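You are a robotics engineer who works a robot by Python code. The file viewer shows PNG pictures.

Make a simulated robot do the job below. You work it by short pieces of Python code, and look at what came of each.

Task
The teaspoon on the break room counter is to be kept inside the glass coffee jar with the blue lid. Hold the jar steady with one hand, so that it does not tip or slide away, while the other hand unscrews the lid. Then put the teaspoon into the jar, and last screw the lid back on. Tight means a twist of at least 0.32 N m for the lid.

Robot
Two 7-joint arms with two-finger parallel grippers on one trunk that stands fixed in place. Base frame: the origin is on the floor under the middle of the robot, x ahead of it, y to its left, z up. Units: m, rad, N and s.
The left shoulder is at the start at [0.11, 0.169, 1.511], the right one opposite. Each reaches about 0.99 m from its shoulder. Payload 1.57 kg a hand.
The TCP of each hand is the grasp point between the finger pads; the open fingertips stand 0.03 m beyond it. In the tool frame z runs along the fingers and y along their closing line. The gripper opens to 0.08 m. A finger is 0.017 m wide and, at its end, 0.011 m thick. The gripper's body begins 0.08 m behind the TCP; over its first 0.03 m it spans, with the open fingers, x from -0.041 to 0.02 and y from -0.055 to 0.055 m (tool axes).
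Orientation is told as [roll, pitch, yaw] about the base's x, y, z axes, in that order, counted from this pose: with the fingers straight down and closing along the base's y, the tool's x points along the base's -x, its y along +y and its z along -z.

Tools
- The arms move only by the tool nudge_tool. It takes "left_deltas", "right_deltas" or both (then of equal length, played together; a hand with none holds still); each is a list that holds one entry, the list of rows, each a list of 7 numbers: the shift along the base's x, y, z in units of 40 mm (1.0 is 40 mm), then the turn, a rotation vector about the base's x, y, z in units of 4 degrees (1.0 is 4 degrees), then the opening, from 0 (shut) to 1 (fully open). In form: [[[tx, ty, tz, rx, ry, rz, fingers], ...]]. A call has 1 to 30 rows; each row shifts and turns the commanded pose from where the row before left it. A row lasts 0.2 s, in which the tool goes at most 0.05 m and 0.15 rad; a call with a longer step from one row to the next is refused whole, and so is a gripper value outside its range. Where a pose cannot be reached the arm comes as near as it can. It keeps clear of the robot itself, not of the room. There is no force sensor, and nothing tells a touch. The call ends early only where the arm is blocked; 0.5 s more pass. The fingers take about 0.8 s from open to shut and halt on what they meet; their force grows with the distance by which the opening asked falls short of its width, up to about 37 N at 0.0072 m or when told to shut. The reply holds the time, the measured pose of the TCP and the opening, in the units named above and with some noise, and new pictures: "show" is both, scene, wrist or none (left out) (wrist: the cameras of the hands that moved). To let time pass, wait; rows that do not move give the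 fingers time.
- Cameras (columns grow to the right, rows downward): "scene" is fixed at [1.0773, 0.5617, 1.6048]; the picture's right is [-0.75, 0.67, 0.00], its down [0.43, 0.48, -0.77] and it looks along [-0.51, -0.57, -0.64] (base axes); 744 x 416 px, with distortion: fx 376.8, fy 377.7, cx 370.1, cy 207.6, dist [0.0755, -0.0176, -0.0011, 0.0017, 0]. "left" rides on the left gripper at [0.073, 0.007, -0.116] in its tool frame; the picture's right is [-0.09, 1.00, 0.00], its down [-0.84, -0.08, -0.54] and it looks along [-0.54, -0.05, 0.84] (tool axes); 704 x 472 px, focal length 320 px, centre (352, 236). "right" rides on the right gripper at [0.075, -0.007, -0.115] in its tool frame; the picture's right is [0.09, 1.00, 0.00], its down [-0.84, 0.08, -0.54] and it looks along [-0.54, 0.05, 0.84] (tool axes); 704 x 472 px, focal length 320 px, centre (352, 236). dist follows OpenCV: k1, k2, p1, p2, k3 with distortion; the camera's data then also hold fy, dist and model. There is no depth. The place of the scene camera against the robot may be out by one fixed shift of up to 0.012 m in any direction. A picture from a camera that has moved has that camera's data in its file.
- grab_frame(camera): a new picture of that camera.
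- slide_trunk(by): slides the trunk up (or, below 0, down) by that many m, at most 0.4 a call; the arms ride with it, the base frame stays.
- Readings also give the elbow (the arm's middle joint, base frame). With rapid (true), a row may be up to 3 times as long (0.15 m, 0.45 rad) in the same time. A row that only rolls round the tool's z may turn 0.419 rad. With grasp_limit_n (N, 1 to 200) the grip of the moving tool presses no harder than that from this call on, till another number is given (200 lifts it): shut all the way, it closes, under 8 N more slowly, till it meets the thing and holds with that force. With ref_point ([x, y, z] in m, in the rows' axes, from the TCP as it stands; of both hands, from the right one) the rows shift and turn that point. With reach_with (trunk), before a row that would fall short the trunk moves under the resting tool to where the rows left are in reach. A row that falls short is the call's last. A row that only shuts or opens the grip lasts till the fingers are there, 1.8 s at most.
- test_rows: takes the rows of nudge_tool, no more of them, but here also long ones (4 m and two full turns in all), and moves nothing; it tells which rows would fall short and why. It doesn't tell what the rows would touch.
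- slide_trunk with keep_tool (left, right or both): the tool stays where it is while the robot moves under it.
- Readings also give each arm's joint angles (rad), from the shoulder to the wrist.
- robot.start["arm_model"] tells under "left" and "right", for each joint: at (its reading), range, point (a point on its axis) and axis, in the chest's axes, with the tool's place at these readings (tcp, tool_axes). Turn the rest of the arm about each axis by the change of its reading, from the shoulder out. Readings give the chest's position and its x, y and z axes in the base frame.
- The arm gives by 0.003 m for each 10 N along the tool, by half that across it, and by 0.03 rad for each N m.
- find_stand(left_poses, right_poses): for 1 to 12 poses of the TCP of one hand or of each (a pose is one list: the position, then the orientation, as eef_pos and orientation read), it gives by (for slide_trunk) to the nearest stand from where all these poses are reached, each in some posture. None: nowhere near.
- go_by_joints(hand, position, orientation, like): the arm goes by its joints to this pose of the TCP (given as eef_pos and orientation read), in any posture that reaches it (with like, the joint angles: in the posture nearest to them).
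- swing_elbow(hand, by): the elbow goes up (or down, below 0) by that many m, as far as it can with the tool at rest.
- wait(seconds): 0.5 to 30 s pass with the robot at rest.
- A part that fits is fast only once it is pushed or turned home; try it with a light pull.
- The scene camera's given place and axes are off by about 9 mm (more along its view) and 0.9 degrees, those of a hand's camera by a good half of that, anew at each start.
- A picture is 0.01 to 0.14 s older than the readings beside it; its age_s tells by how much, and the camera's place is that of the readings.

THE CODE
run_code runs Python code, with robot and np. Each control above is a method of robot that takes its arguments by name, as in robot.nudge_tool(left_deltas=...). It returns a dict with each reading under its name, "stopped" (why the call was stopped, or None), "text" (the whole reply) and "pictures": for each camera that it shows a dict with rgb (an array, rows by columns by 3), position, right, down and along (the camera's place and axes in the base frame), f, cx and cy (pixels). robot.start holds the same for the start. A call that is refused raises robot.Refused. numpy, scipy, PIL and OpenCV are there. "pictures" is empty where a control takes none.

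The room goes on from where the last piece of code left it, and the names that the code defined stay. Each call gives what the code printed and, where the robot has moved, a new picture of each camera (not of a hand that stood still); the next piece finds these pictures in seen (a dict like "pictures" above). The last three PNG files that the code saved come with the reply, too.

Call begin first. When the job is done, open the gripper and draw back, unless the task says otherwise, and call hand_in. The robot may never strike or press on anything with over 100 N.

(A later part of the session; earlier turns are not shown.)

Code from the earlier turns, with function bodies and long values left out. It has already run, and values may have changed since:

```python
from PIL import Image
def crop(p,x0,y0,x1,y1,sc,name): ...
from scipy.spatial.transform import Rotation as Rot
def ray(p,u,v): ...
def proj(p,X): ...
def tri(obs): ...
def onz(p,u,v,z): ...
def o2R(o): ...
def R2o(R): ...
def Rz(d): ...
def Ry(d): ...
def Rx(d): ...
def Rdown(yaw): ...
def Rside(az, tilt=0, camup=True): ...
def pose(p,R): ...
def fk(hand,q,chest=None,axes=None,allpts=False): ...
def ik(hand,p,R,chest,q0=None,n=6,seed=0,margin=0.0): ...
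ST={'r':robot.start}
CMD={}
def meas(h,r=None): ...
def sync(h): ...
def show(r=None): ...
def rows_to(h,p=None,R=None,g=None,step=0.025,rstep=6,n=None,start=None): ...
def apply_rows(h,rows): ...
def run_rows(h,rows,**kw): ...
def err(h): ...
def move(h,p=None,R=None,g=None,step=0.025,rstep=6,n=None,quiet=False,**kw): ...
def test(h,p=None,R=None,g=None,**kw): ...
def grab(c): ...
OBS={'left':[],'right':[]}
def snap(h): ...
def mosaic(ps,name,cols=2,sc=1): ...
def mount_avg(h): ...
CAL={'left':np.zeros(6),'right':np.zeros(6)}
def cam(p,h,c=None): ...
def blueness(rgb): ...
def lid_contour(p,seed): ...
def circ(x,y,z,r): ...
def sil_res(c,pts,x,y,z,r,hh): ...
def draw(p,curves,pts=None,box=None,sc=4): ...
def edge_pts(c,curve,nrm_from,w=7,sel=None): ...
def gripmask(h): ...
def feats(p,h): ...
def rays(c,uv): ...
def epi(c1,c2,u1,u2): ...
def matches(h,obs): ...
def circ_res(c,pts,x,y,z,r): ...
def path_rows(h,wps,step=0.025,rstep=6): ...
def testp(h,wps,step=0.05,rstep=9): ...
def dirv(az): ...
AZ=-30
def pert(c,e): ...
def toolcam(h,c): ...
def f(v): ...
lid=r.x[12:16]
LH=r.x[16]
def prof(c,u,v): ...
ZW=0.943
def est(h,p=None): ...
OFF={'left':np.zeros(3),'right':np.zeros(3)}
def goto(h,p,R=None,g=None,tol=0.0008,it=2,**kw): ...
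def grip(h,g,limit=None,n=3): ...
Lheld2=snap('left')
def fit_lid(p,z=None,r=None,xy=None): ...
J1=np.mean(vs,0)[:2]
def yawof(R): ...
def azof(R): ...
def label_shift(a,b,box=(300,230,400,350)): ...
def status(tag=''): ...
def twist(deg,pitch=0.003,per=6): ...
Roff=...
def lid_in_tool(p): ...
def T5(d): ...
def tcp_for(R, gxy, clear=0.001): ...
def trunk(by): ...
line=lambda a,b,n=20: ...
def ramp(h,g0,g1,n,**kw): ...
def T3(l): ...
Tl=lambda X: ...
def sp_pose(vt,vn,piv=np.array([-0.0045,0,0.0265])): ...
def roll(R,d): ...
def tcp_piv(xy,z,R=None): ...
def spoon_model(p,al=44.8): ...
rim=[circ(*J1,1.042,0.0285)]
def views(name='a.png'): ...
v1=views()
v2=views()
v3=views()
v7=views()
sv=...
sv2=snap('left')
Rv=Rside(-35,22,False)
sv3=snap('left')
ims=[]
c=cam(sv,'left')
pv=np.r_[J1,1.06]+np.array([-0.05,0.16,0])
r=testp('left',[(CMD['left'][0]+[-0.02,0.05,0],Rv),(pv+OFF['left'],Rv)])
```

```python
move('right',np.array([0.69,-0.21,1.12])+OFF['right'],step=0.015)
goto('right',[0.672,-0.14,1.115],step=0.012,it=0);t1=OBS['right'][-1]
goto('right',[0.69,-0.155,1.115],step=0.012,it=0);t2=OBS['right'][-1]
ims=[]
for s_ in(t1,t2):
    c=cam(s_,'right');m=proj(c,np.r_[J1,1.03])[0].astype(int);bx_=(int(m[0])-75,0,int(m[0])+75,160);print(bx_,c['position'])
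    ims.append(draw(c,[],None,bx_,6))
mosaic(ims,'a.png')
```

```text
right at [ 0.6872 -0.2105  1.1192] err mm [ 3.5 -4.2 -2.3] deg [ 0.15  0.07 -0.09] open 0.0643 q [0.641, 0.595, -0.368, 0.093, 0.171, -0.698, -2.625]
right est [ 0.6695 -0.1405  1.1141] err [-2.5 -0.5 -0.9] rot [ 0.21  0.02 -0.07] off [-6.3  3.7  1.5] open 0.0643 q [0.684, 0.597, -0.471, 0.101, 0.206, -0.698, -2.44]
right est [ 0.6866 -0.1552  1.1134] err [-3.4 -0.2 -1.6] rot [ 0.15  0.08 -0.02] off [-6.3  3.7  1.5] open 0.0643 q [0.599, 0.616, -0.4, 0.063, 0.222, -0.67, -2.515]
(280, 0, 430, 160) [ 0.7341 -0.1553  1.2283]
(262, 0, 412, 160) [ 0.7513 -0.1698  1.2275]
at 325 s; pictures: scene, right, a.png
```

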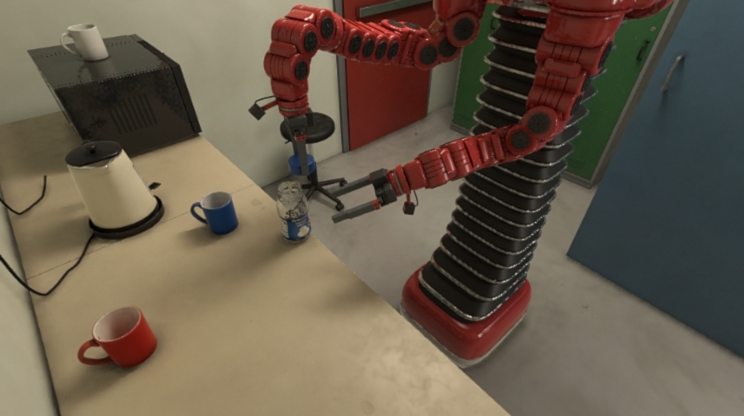

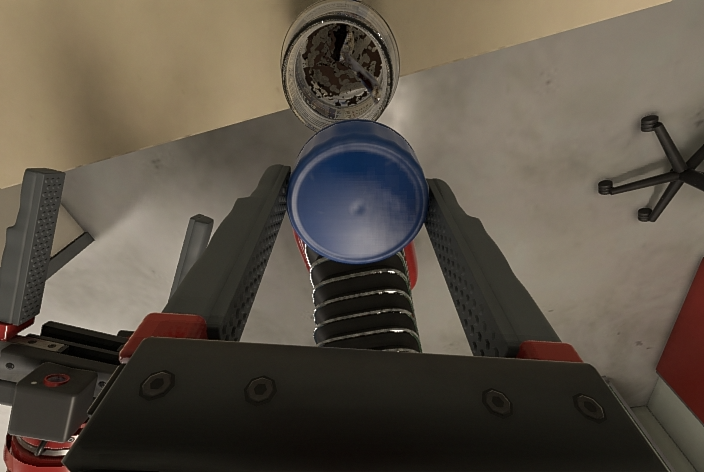

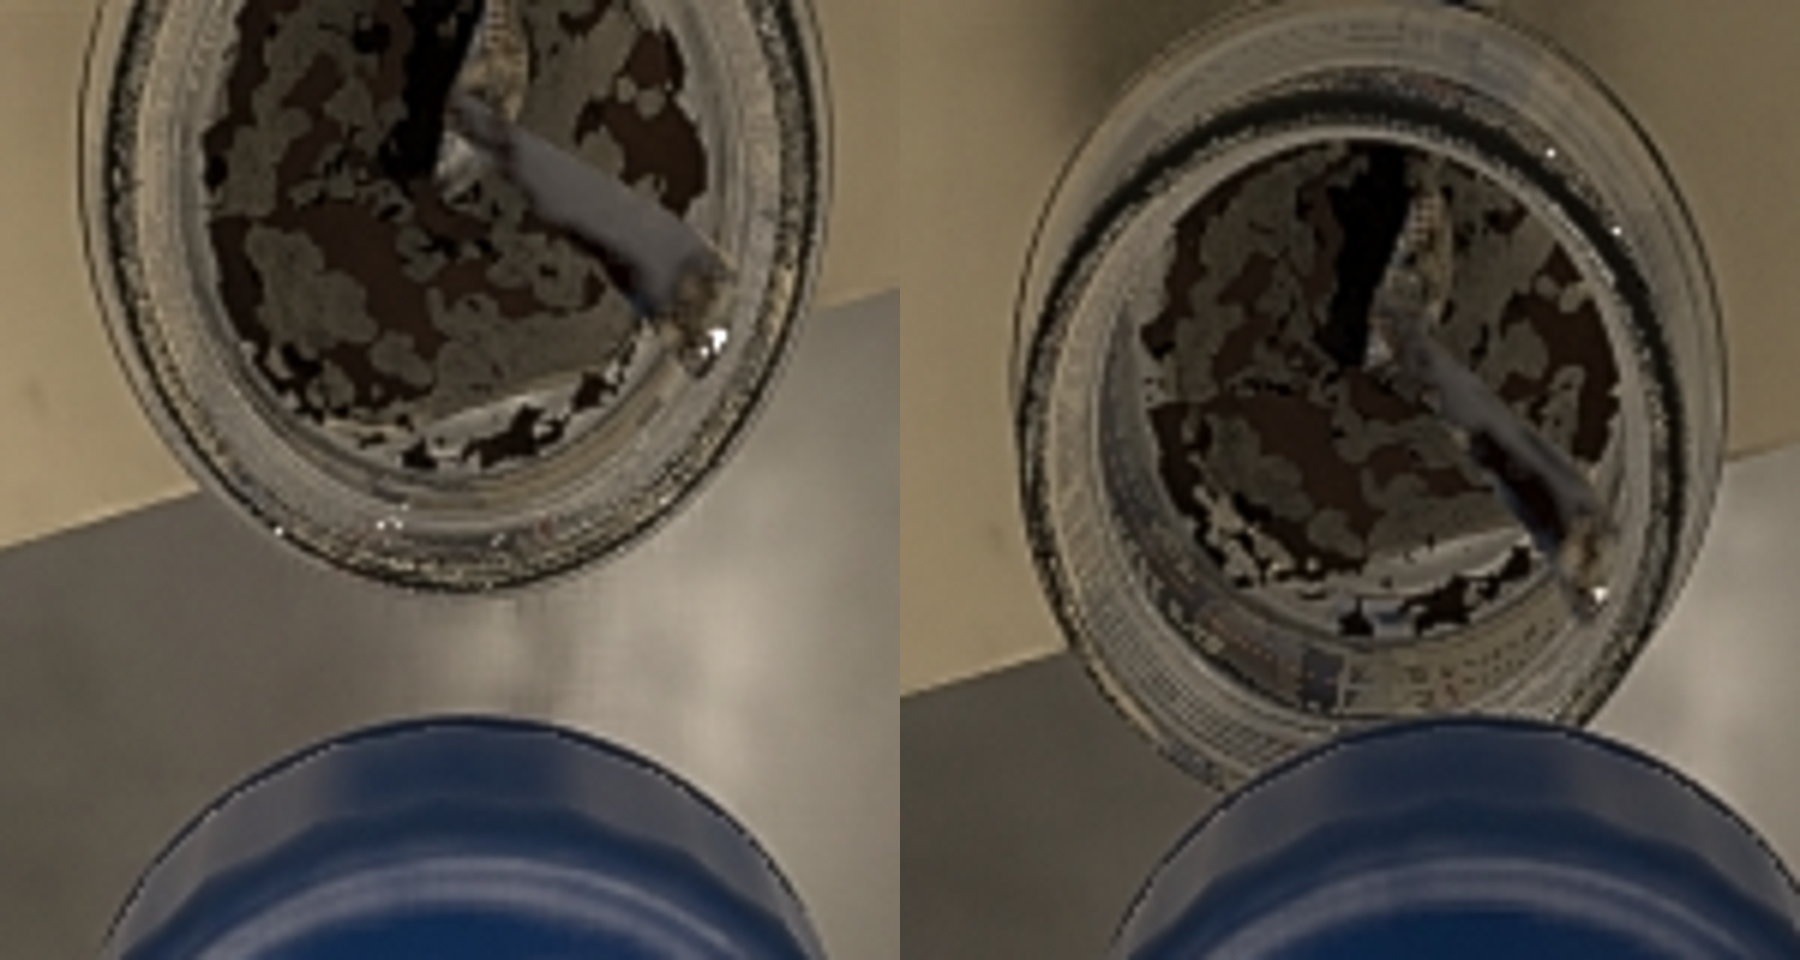

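```python
c1,c2=cam(t1,'right'),cam(t2,'right')
e=tri([(c1,280+718/6,345/6),(c2,262+(1598-900)/6,597/6),(cam(v7[0],'left'),250+215/3.5,592/3.5),(cam(v7[1],'right'),(1443-868)/3.1,60+403/3.1)]);print('end',e,np.linalg.norm(e[0][:2]-J1))
nk=tri([(c1,280+465/6,110/6),(c2,262+(1395-900)/6,322/6),(cam(sv2,'left'),428-412/5.5,224-870/5.5),(cam(sv,'left'),460-542/5,240-910/5)]);print('neck',nk,nk[0][:2]-J1,np.linalg.norm(nk[0]-e[0]))
for uv in((1372,362),(1440,195),(1447,260)):
    X=onz(c2,262+(uv[0]-900)/6,uv[1]/6,0.93);print(X[:2]-J1,np.linalg.norm(X[:2]-J1))
mosaic([draw(c2,[circ(*J1,1.042,0.0285),circ(*J1,0.943,0.032),circ(*J1,0.885,0.034)],None,(262,0,412,160),6),draw(cam(sv3,'left'),[circ(*J1,1.042,0.0285),e[0][None]],None,(290,110,360,175),13)[::-1,::-1]],'a.png')
```

```text
end (array([ 0.716 , -0.1754,  1.0416]), [0.0008, 0.0005, 0.0012, 0.0014]) 0.02439787696605897
neck (array([ 0.7376, -0.1593,  0.95  ]), [0.0008, 0.0014, 0.0018, 0.0015]) [ 0.0073 -0.0038] 0.09544423222303941
[0.0012 0.0008] 0.0014050590698614547
[ 0.0174 -0.013 ] 0.021704926714605607
[ 0.0101 -0.0121] 0.015729950863894143
at 325 s; pictures: a.png
```

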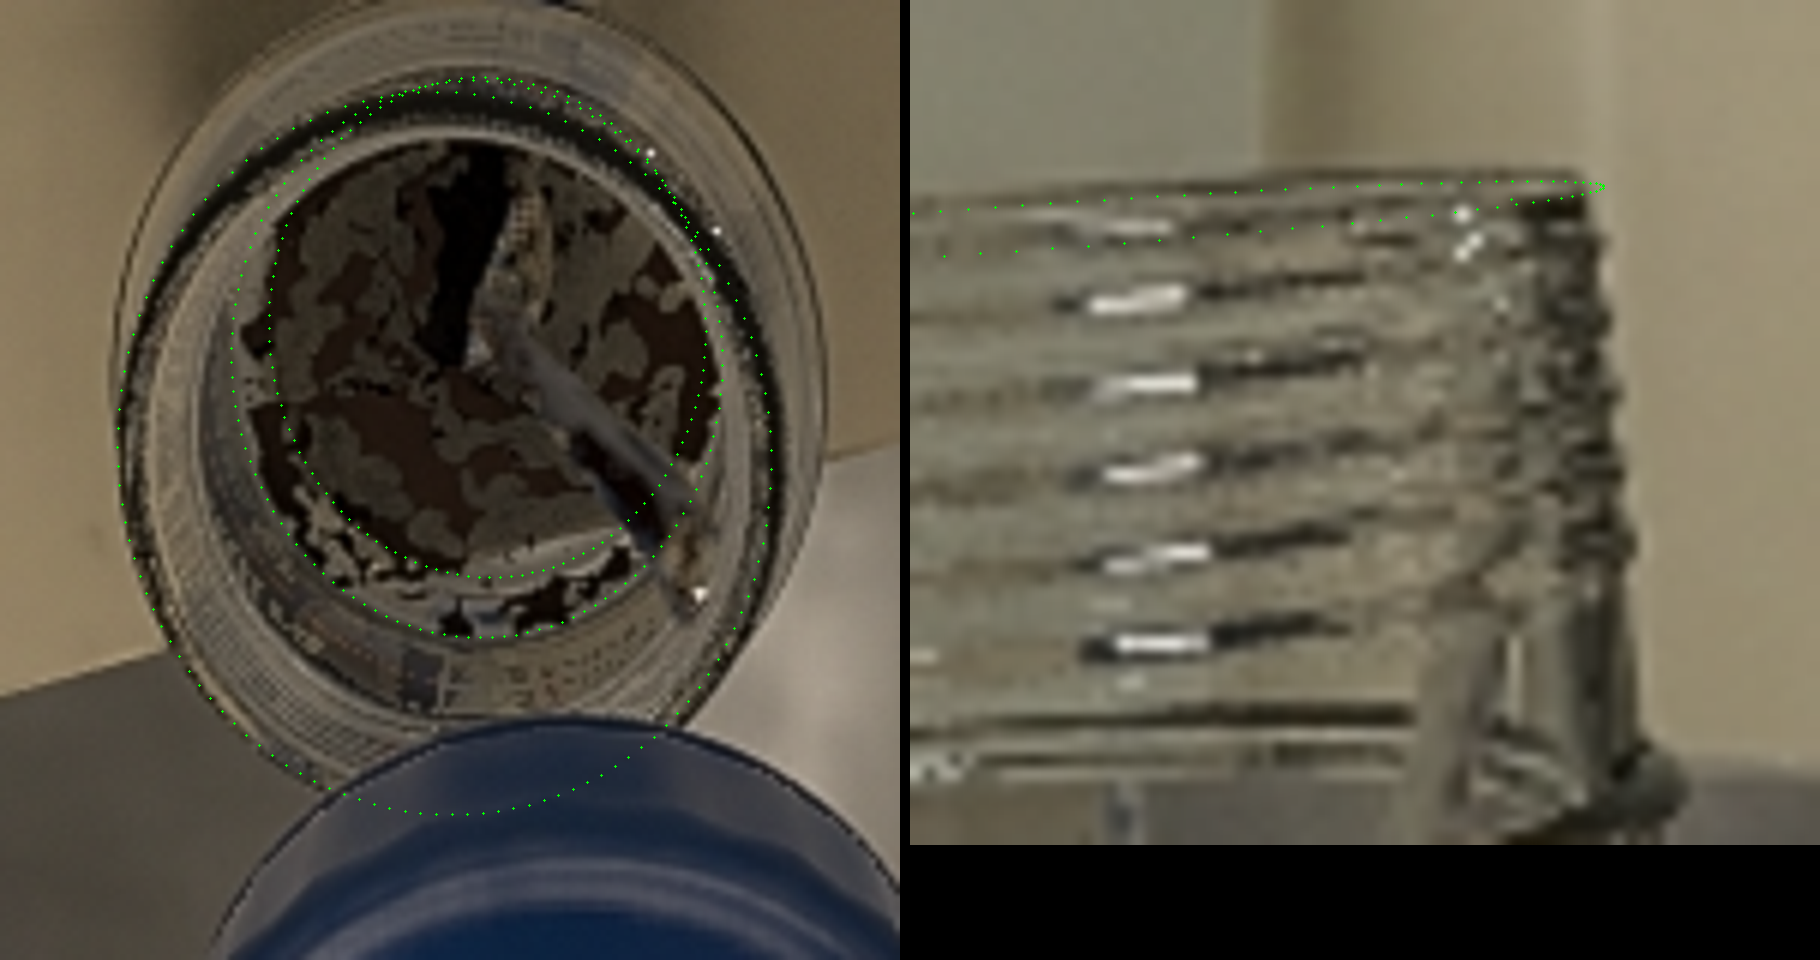

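```python
trunk(0.02)
OFF['left']=CMD['left'][0]-est('left')[0];o=OFF['left'];print(o)
Rc=CMD['left'][1]
wps=[(np.array([0.70,0.03,1.06])+o,roll(Rc,-90)),(np.array([0.71,0.03,1.02])+o,Rside(AZ,20)),(np.r_[J1,0.99]-0.12*dirv(AZ)+o,Rside(AZ,0))]
r=testp('left',wps+[(np.r_[J1,ZW]-0.075*dirv(AZ)+o,Rside(AZ,0)),(np.r_[J1,ZW]+o,Rside(AZ,0))],rstep=10)
if 'every' in r['text']:
    for p,R in wps:
        r=move('left',p,R,step=0.015,rstep=7)
        if r['stopped']: break
```

```text
left [0.6814 0.0032 1.0798] ori [ -1.03 -68.81 -34.43] open 0.0796 q [0.131, 0.103, -0.48, 0.536, -0.086, -0.522, -0.93]
right [ 0.6868 -0.1553  1.1325] ori [ -0.11  -0.11 159.91] open 0.0643 q [0.604, 0.625, -0.401, 0.054, 0.241, -0.661, -2.515]
t 326.0 chest [0.0037, -0.0003, 1.3293] stopped None
chest moved 0.01729999999999987 [array([-6.1,  1.9,  2.9]), array([ 3.1, -4. , -4. ])]
[ 0.0065 -0.0027 -0.0037]
27 every row is in reach
left at [0.6999 0.0303 1.0606] err mm [-6.6  3.   4.3] deg [-0.39 -0.37  1.04] open 0.0796 q [0.281, 0.098, -0.517, 0.496, -0.082, -0.497, 0.555]
left at [0.7097 0.0286 1.0178] err mm [-6.8  1.3  1.5] deg [0.54 0.86 0.34] open 0.0796 q [0.309, 0.073, -0.51, 0.459, -0.059, -0.422, 2.103]
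left at [ 0.6267 -0.0959  0.9893] err mm [-6.   2.3  3. ] deg [0.37 0.83 0.29] open 0.0796 q [0.026, -0.028, -0.447, 0.428, 0.658, -0.216, 1.59]
at 337 s; pictures: scene, right, left
```

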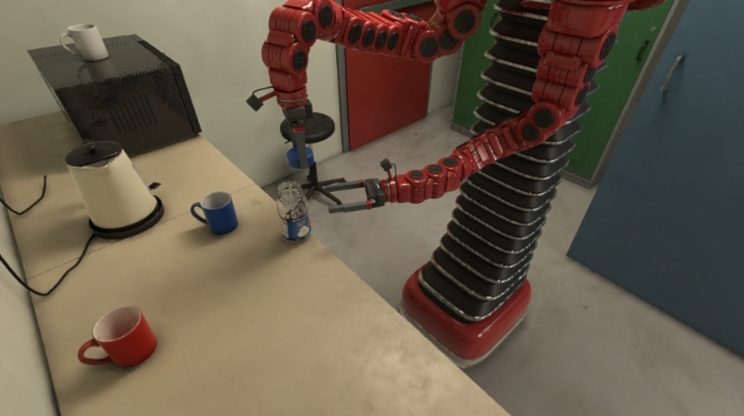

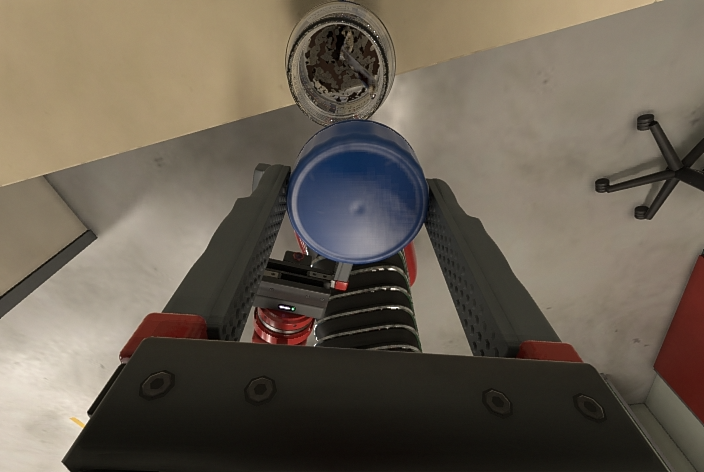

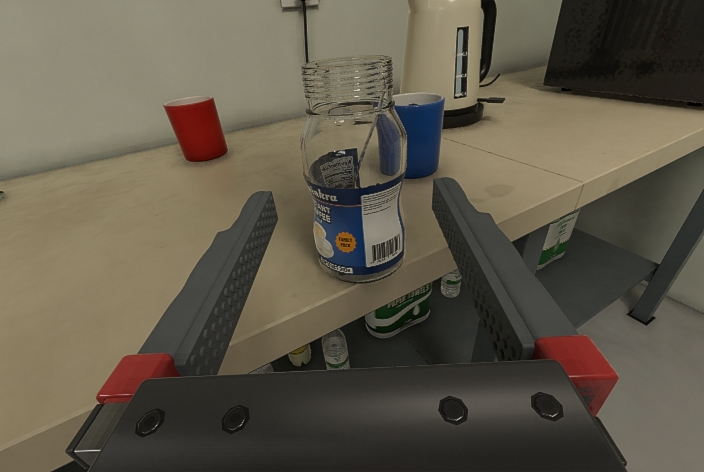

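```python
def resync(h):
    Pq,Q=est(h);CMD[h][0]=Pq.copy();CMD[h][1]=Q.copy();OFF[h]=np.zeros(3)
def lid_model(v,Pq,Q):
    Rl=Q@Rot.from_rotvec([v[3],v[4],0]).as_matrix();c0=Pq+Q@v[:3]
    return [c0+circ(0,0,z,r_)@Rl.T for z,r_ in((0,lid[3]),(LH,lid[3]+0.0004))]
prs=[v1,v2,v3,v7];ims=[]
for l_,r_ in prs:
    Pq,Q=est('right',r_);ms=lid_model(np.array([0,0,0.0105,0,0]),Pq,Q);c=cam(l_,'left');m=proj(c,ms[0].mean(0))[0].astype(int)
    ims.append(draw(c,ms,None,(int(m[0])-75,int(m[1])-65,int(m[0])+75,int(m[1])+35),6))
mosaic(ims,'a.png')
tcR=toolcam('right',CAL['right']);tcR['rgb']=t2['rgb']
ms=lid_model(np.array([0,0,0.0105,0,0]),np.zeros(3),np.eye(3));i1=draw(tcR,ms,None,(270,105,445,280),5)
tcR['rgb']=Roff['pic']['rgb'];ms=lid_model(np.array([0,0,0.0058,0,0]),np.zeros(3),np.eye(3));i2=draw(tcR,ms,None,(270,105,445,280),5)
mosaic([i1,i2],'b.png')
```

```text
at 337 s; pictures: a.png, b.png
```

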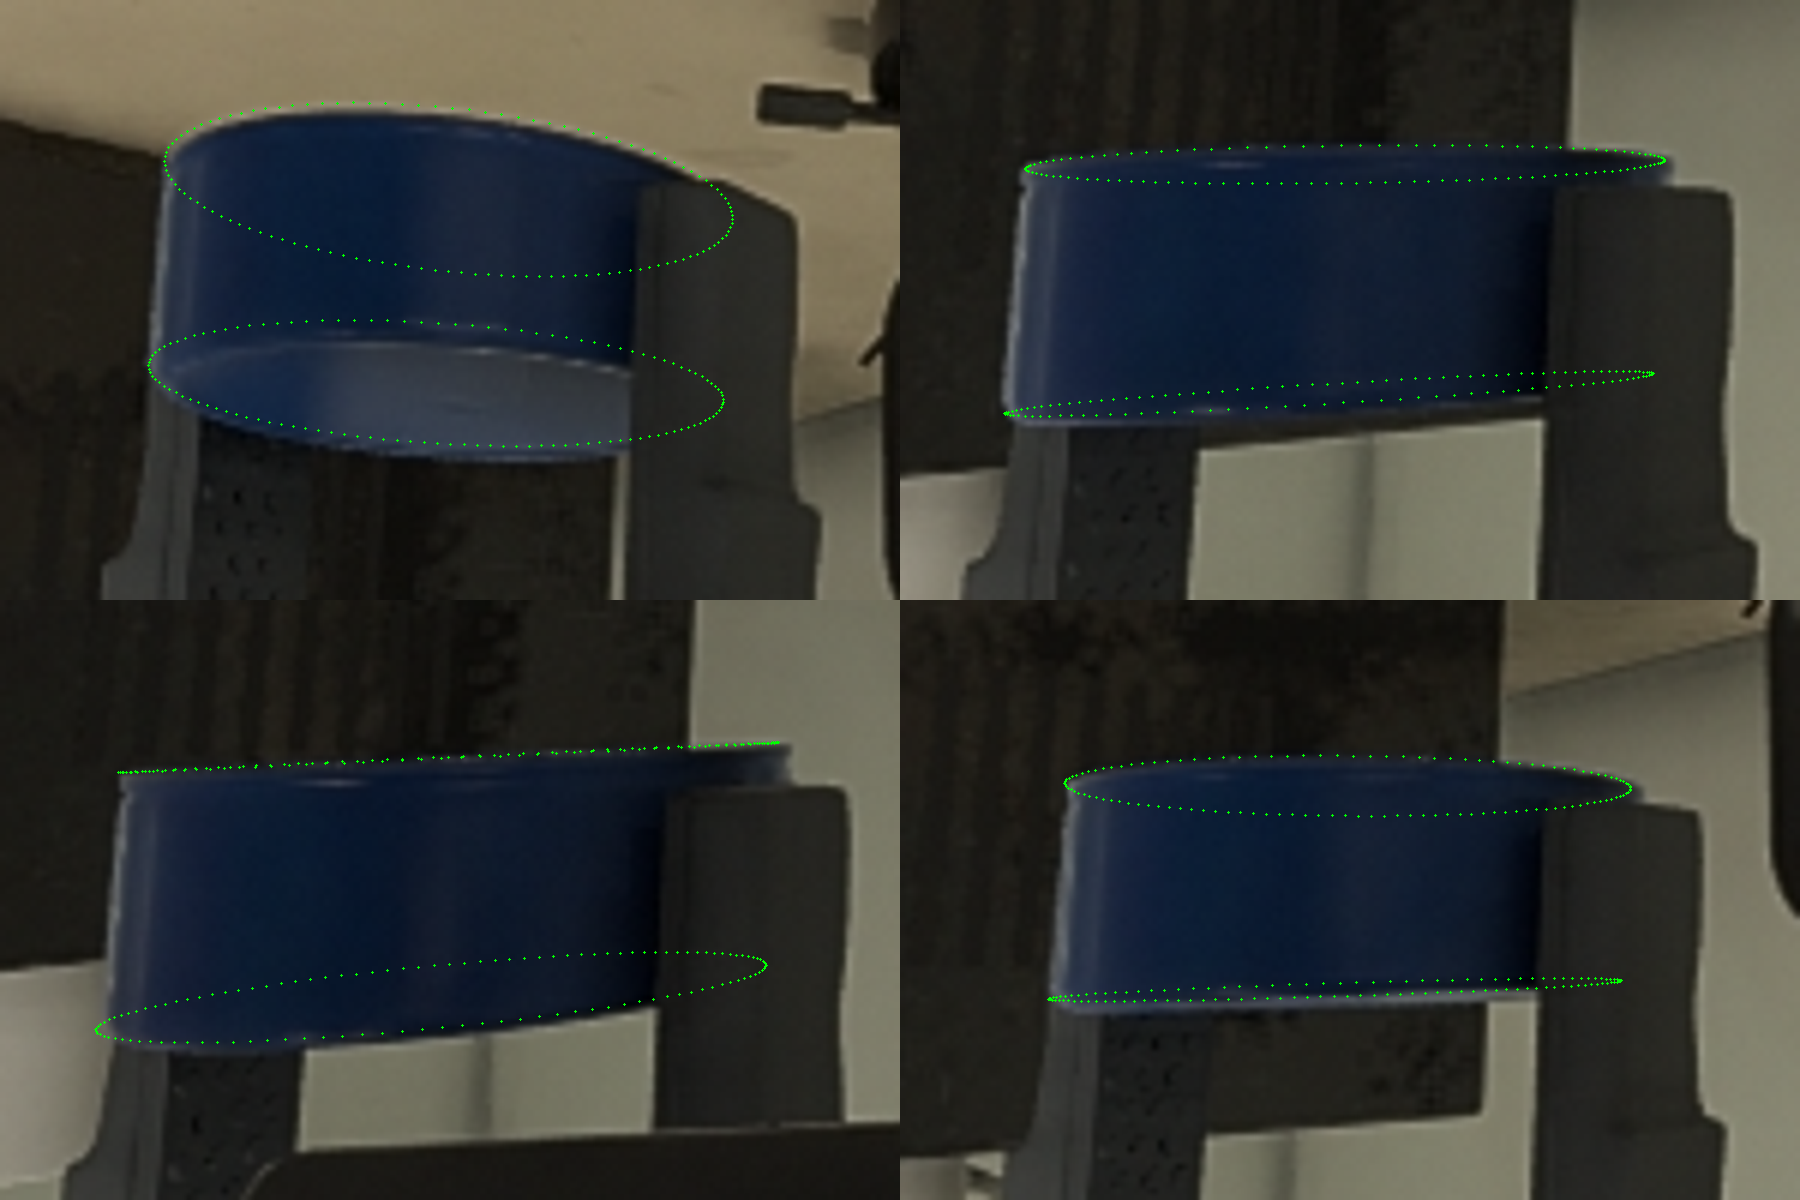

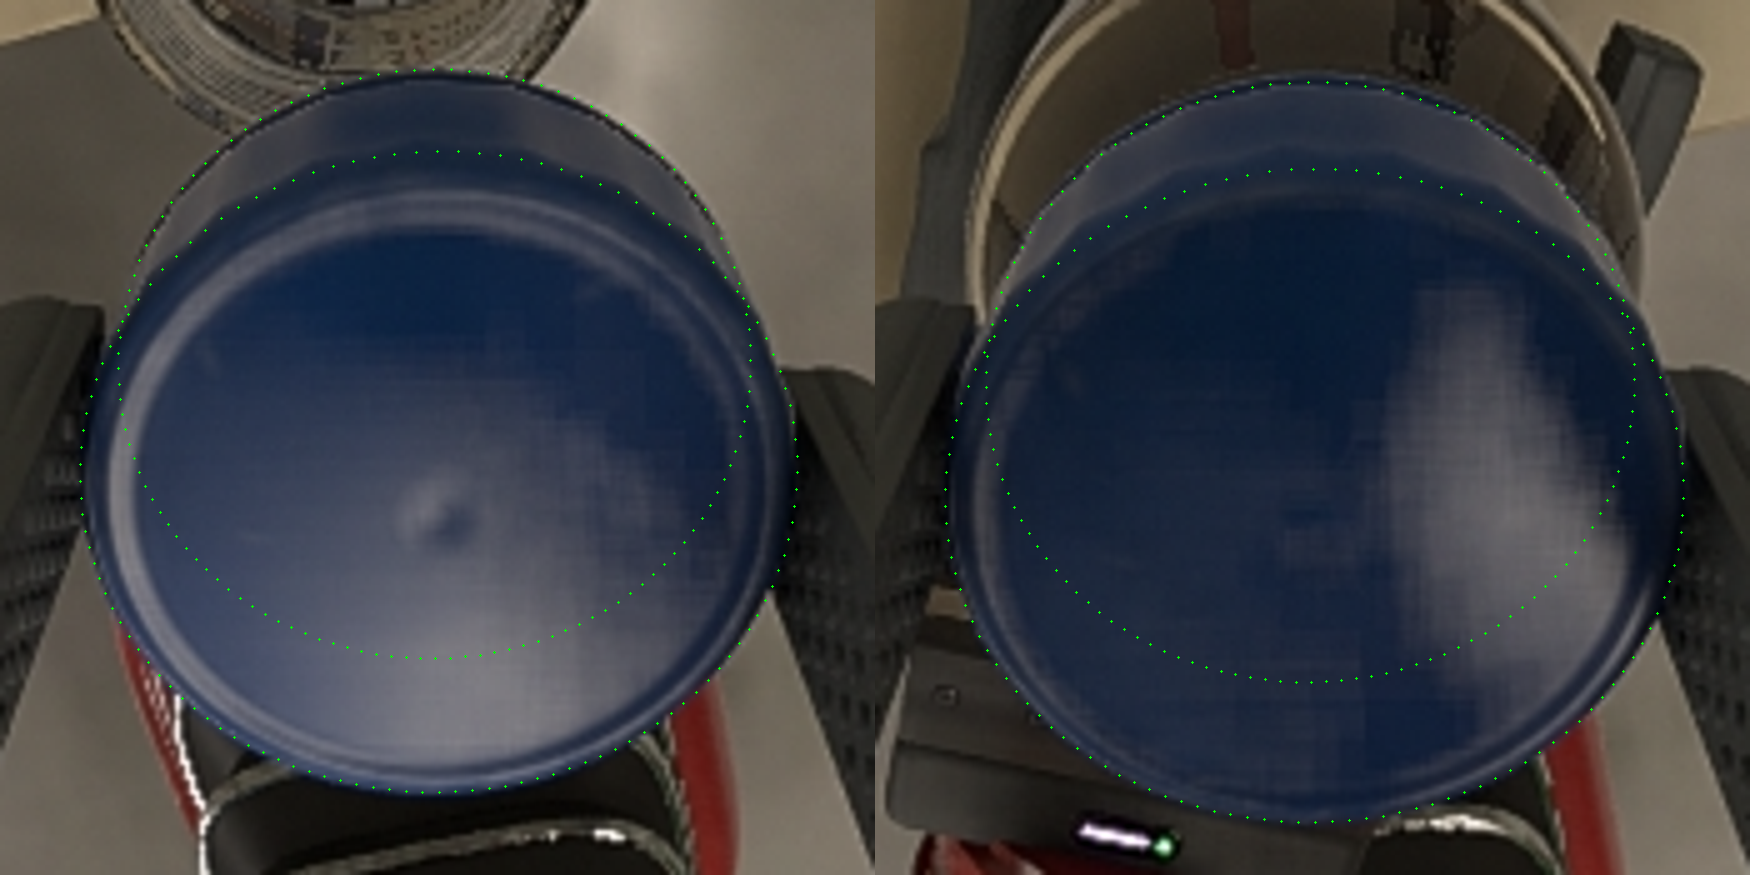

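```python
resync('left')
JL2=np.array([0.7303,-0.1555,ZW])
goto('left',JL2-0.075*dirv(AZ),Rside(AZ,0),step=0.01)
goto('left',JL2-0.05*dirv(AZ),step=0.008,it=1)
c=cam(OBS['left'][-1],'left')
Image.fromarray(draw(c,[circ(*J1,ZW,0.035),circ(*J1,0.975,0.0395),circ(*J1,0.91,0.0395)],None,(200,0,500,330),3)).save('a.png')
```

```text
left est [ 0.6659 -0.1171  0.9452] err [0.5 0.9 2.2] rot [-0.16  0.08 -0.09] off [0.7 0.2 2.1] open 0.0796 q [0.035, 0.047, -0.312, 0.316, 1.213, -0.133, 1.29]
left est [ 0.6874 -0.1306  0.9436] err [ 0.4 -0.1  0.6] rot [-0.2   0.16 -0.1 ] off [0.7 0.2 2.1] open 0.0796 q [0.051, 0.082, -0.309, 0.274, 1.4, -0.112, 1.119]
at 345 s; pictures: scene, left, a.png
```

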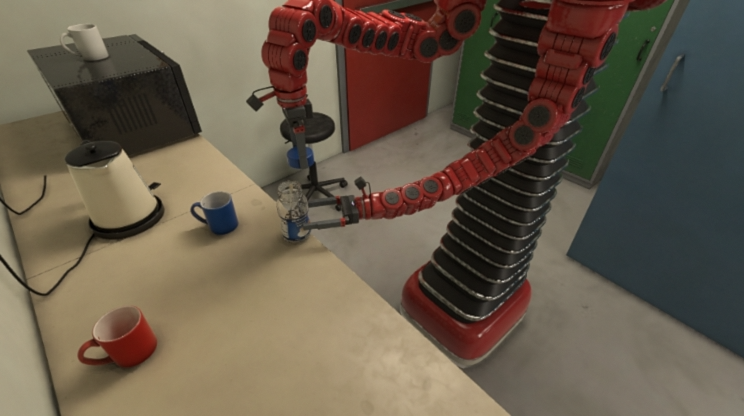

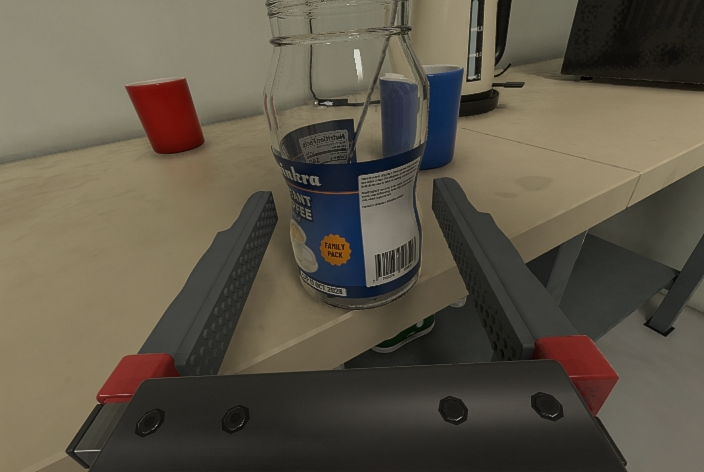

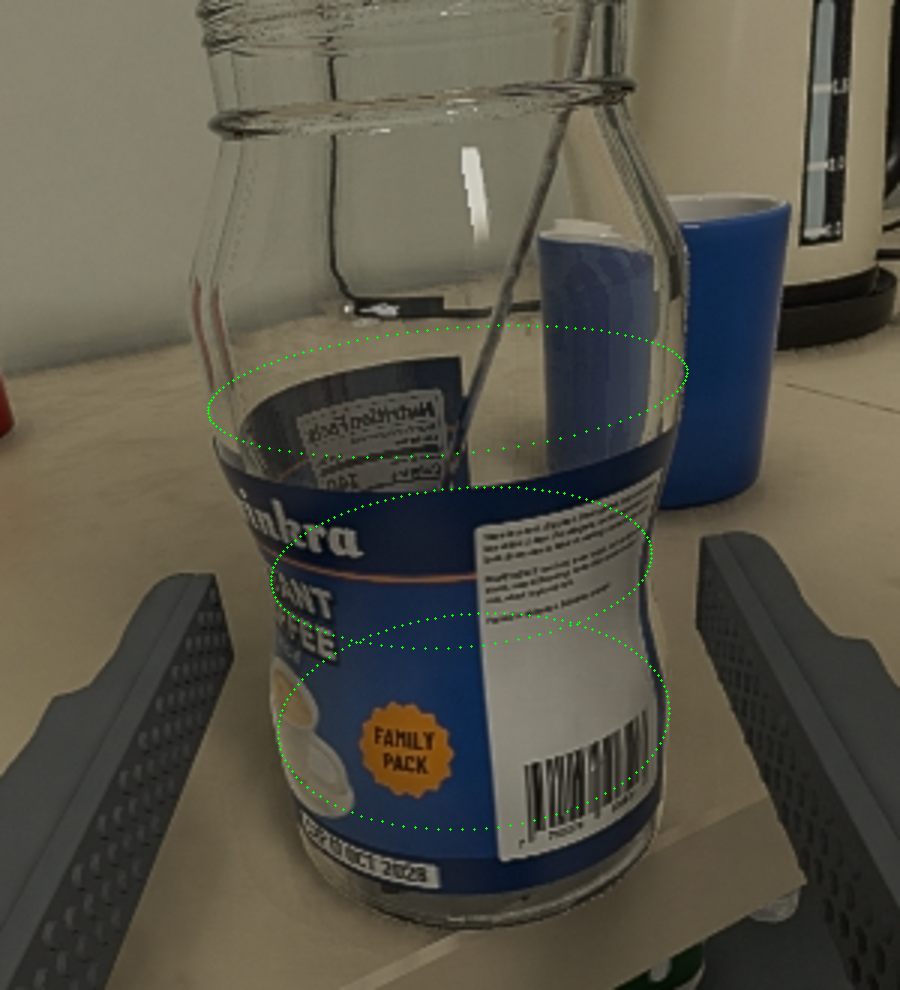

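```python
goto('left',JL2-0.025*dirv(AZ),step=0.005,it=0)
goto('left',JL2,step=0.005,it=1)
pre=OBS['left'][-1];print('vs first hold',label_shift(Lheld2,pre))
grip('left',0,7,n=6);grip('left',0,200,n=4)
Lh=snap('left');print('vs first hold',label_shift(Lheld2,Lh),label_shift(Lheld2,Lh,(95,70,195,170)),est('left',Lh)[0])
resync('right')
goto('right',[0.7300,-0.1552,1.095],Rdown(160),step=0.01,it=2)
Lh2=snap('left');print(label_shift(Lh,Lh2))
```

```text
left est [ 0.7086 -0.1435  0.9437] err [-0.  -0.5  0.7] rot [-0.12  0.08 -0.04] off [0.7 0.2 2.1] open 0.0796 q [0.08, 0.12, -0.314, 0.225, 1.691, -0.099, 0.836]
left est [ 0.7303 -0.1555  0.9436] err [-0.  -0.   0.6] rot [-0.15  0.08  0.08] off [0.7 0.2 2.1] open 0.0796 q [0.065, 0.168, -0.295, 0.171, 2.161, -0.098, 0.44]
vs first hold (-0.51, 2.05, 0.96)
left opening 0.0739 [ 0.731  -0.1555  0.9433] [  53.69   89.78 -156.3 ]
left opening 0.0734 [ 0.7316 -0.1549  0.9427] [  42.97   89.67 -167.13]
vs first hold (1.07, 2.13, 0.97) (-0.71, -0.19, 1.0) [ 0.7308 -0.1553  0.9432]
right est [ 0.7299 -0.1549  1.0947] err [-0.1  0.3 -0.3] rot [-0.09 -0.14 -0.08] off [-0.1  0.5  1.1] open 0.0643 q [-0.026, 0.63, 0.0, -0.033, -0.002, -0.585, -2.766]
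(-0.01, -0.07, 0.98)
at 359 s; pictures: scene, right, left
```

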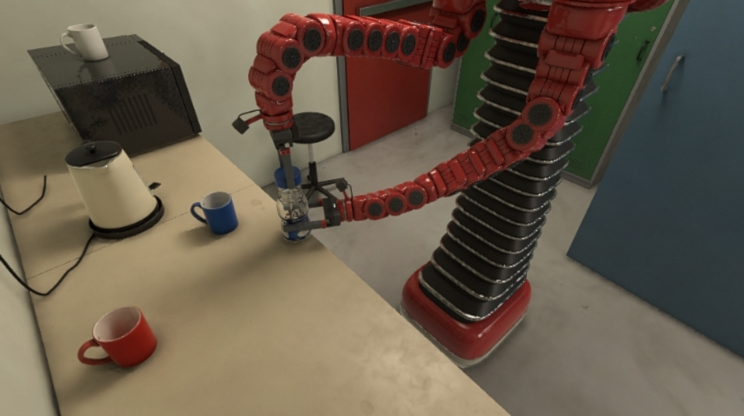

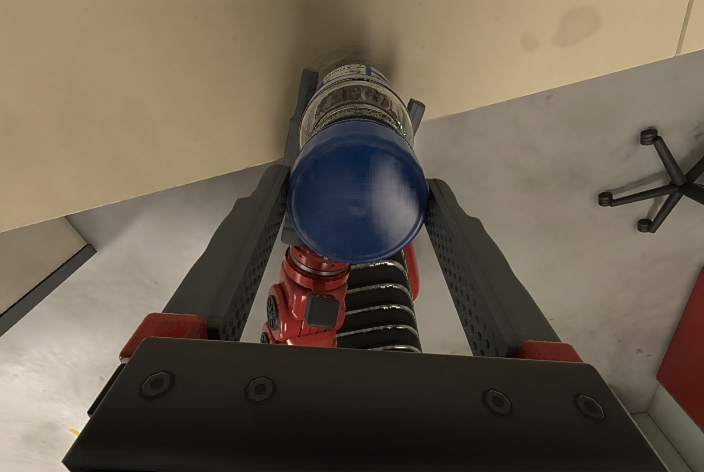

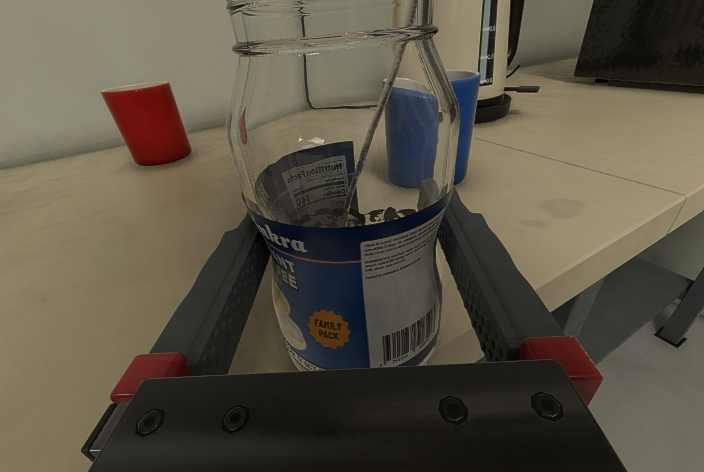

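```python
Lg0=Lh2
def status(tag=''):
    a=snap('right');b=snap('left');P,Q=est('right',a);PL,QL=est('left',b)
    print(tag,'R',P,'dz',round((P[2]-(CMD['right'][0]-OFF['right'])[2])*1000,1),'yaw %.1f lag %.2f'%(yawof(CMD['right'][1]),(yawof(Q)-yawof(CMD['right'][1])+180)%360-180),'op',ST['r']['right_opening'],'| Lz %.4f az %.2f'%(PL[2],azof(QL)),'lab',label_shift(Lg0,b)[:2],'bg',label_shift(Lg0,b,(95,70,195,170))[:2],'spoon',label_shift(Lg0,b,(383,45,410,78)))
    return a,b
JR=np.array([0.7303,-0.1549])
goto('right',[*JR,1.084],step=0.004,it=1)
ims=[];Rs=[]
for z in(1.076,1.069,1.064,1.061,1.059):
    move('right',np.r_[JR,z]+OFF['right'],step=0.002,quiet=True);a,b=status('%.3f'%z);ims.append(b['rgb'][0:80,150:500]);Rs.append(a)
mosaic(ims,'a.png',1,3)
mosaic([draw(p,[],None,(270,90,450,280),2) for p in Rs],'b.png',5)
```

```text
right est [ 0.7299 -0.1545  1.084 ] err [-0.4  0.4 -0. ] rot [-0.07 -0.19 -0.11] off [1.  0.4 0.8] open 0.0643 q [-0.014, 0.635, -0.009, -0.052, 0.003, -0.562, -2.761]
1.076 R [ 0.7304 -0.1546  1.0767] dz 0.7 yaw 160.0 lag -0.05 op 0.0643 | Lz 0.9431 az -29.90 lab (0.05, 0.1) bg (0.18, -0.3) spoon (0.12, -0.11, 0.97)
1.069 R [ 0.7299 -0.1547  1.0684] dz -0.6 yaw 160.0 lag -0.06 op 0.0643 | Lz 0.9431 az -29.94 lab (0.08, 0.11) bg (0.09, -0.34) spoon (0.16, -0.08, 0.96)
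1.064 R [ 0.7322 -0.1543  1.0633] dz -0.7 yaw 160.0 lag -0.06 op 0.0643 | Lz 0.9432 az -29.89 lab (-0.06, -0.16) bg (0.34, -0.62) spoon (0.02, -0.16, 0.97)
1.061 R [ 0.7331 -0.1553  1.0609] dz -0.1 yaw 160.0 lag -0.15 op 0.0643 | Lz 0.9435 az -29.95 lab (-0.0, -0.76) bg (-0.15, -0.05) spoon (-0.87, -0.23, 0.95)
1.059 R [ 0.731  -0.1545  1.0579] dz -1.1 yaw 160.0 lag -0.17 op 0.0643 | Lz 0.9440 az -29.92 lab (-0.0, 0.0) bg (-0.17, -0.94) spoon (-0.17, -0.21, 0.95)
at 378 s; pictures: scene, right, left, a.png, b.png
```

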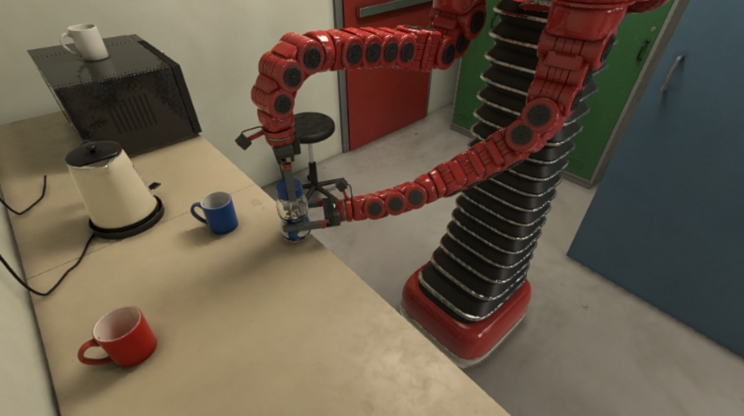

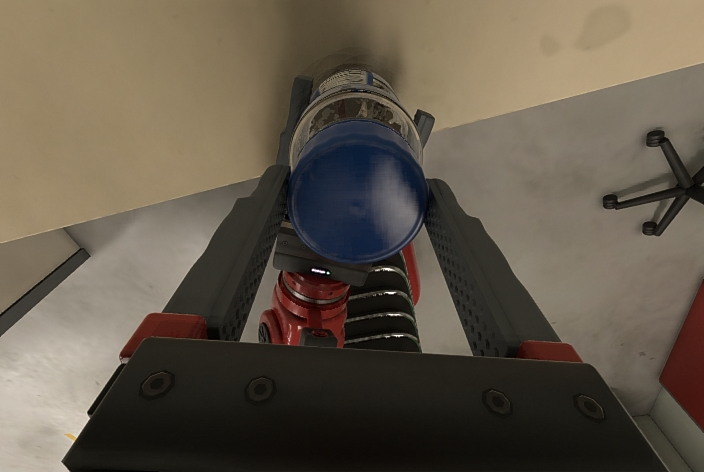

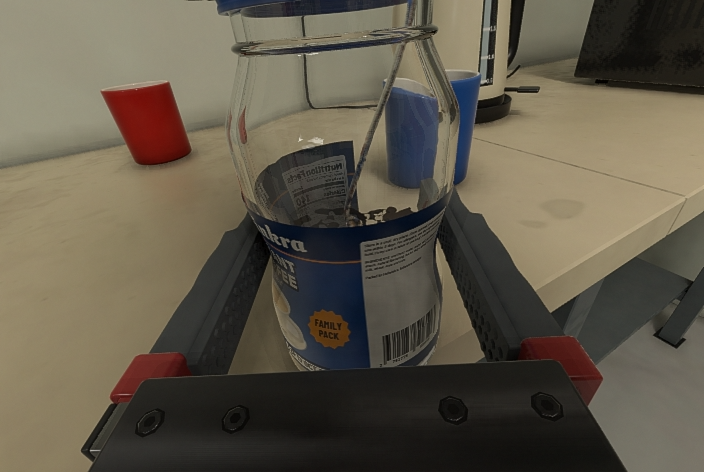

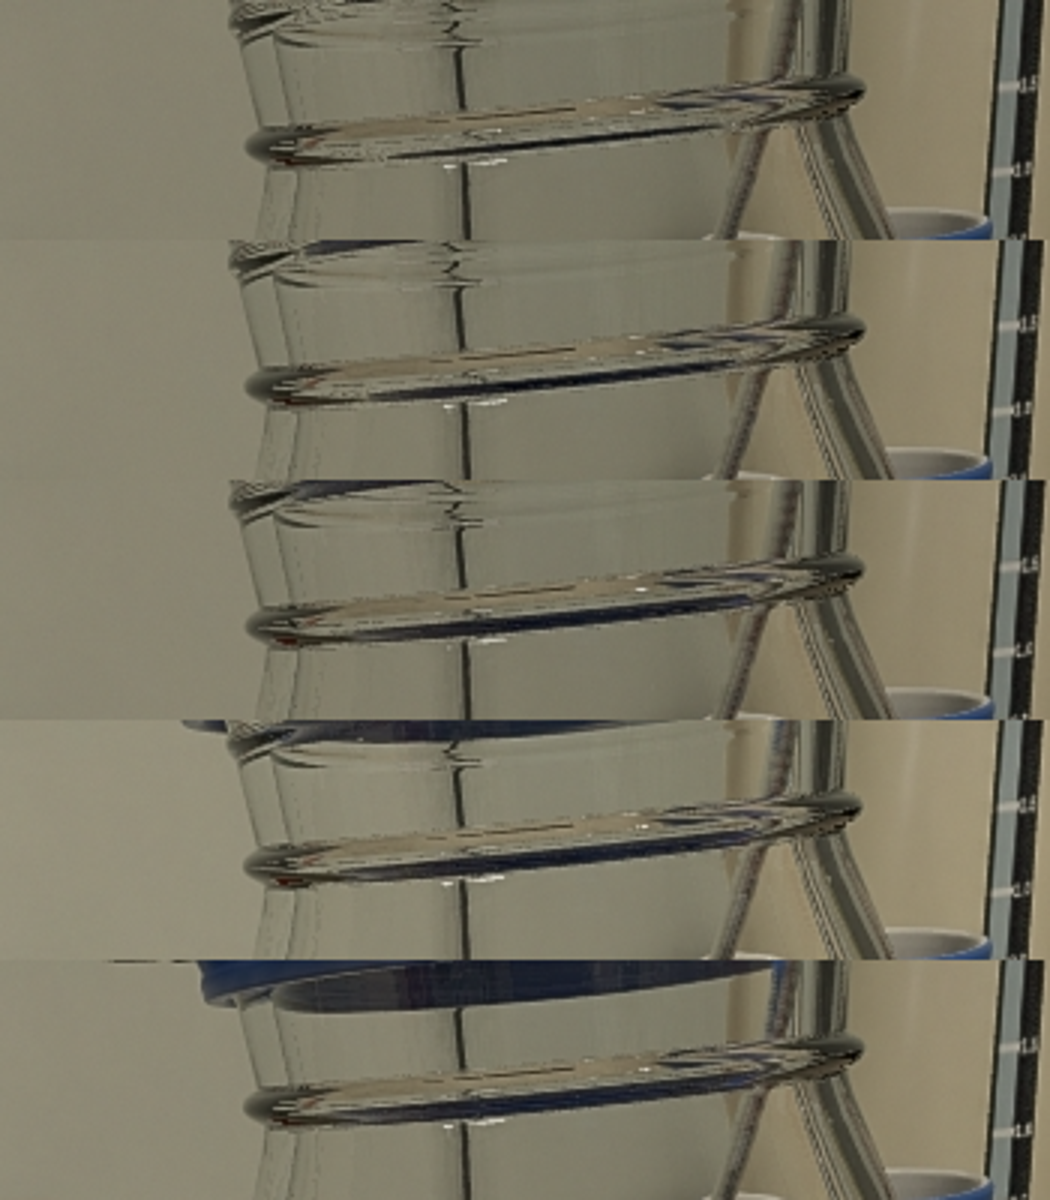

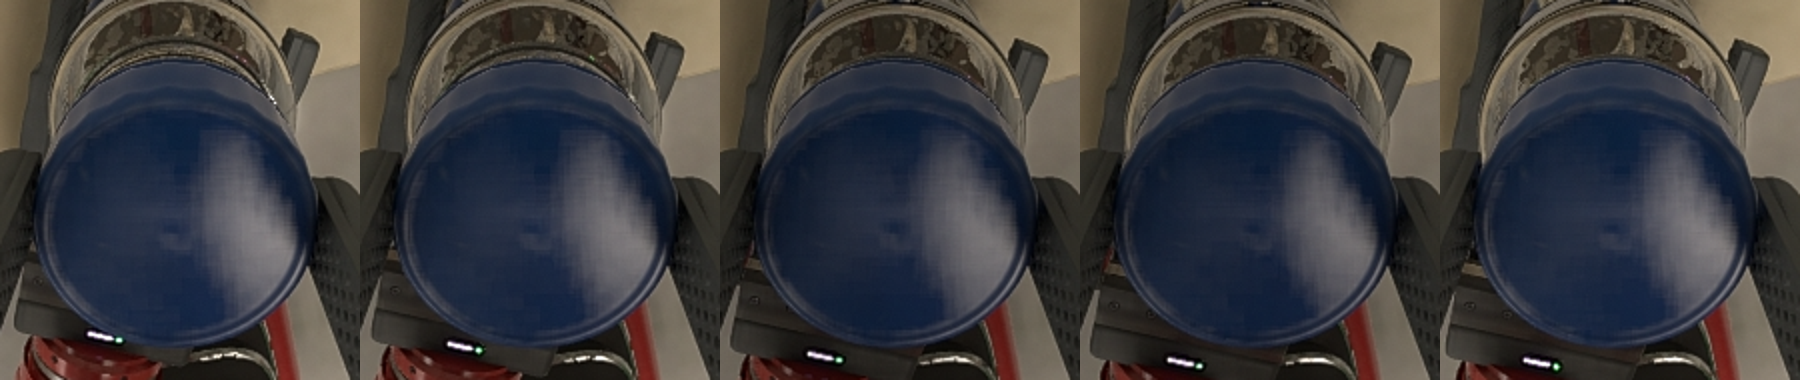

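```python
run_rows('right',[[0,0,-0.0015/0.04,0,0,0,0]]*1)
ims=[]
for k in range(6):
    r=twist(-25,0.004,per=5);a,b=status();ims.append(b['rgb'][0:80,150:500])
    sp=label_shift(Lg0,b,(383,45,410,78));bg=label_shift(Lg0,b,(95,70,195,170))
    if r['stopped'] or abs(sp[0])>2.5 or sp[2]<0.8 or abs(bg[0])>3: print('pause');break
mosaic(ims,'a.png',2,2.5)
```

```text
R [ 0.7318 -0.1549  1.0574] dz 0.2 yaw 135.0 lag 0.12 op 0.0643 | Lz 0.9443 az -30.07 lab (0.11, 0.16) bg (-0.45, -0.91) spoon (-0.31, -0.26, 0.93)
 R [ 0.7313 -0.1545  1.0578] dz 0.9 yaw 110.0 lag 0.13 op 0.0643 | Lz 0.9443 az -30.20 lab (0.17, 0.38) bg (-1.31, -0.57) spoon (-0.17, -0.02, 0.95)
 R [ 0.7315 -0.1548  1.057 ] dz 0.3 yaw 85.0 lag 0.19 op 0.0643 | Lz 0.9442 az -29.95 lab (-0.0, -0.08) bg (-0.02, -1.13) spoon (-0.13, -0.58, 0.93)
 R [ 0.7313 -0.1548  1.0567] dz 0.3 yaw 60.0 lag 0.02 op 0.0643 | Lz 0.9442 az -30.02 lab (0.15, 0.2) bg (-0.68, -1.95) spoon (-0.37, -0.38, 0.91)
 R [ 0.7295 -0.1551  1.0567] dz 0.6 yaw 35.0 lag 0.09 op 0.0643 | Lz 0.9440 az -30.10 lab (-0.01, -0.17) bg (-0.75, -1.75) spoon (-0.73, 0.12, 0.94)
 R [ 0.7312 -0.1541  1.0565] dz 0.7 yaw 10.0 lag 0.09 op 0.0643 | Lz 0.9436 az -30.03 lab (-0.04, -0.47) bg (0.16, -1.15) spoon (-0.86, -0.22, 0.93)
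at 399 s; pictures: scene, right, left, a.png
```

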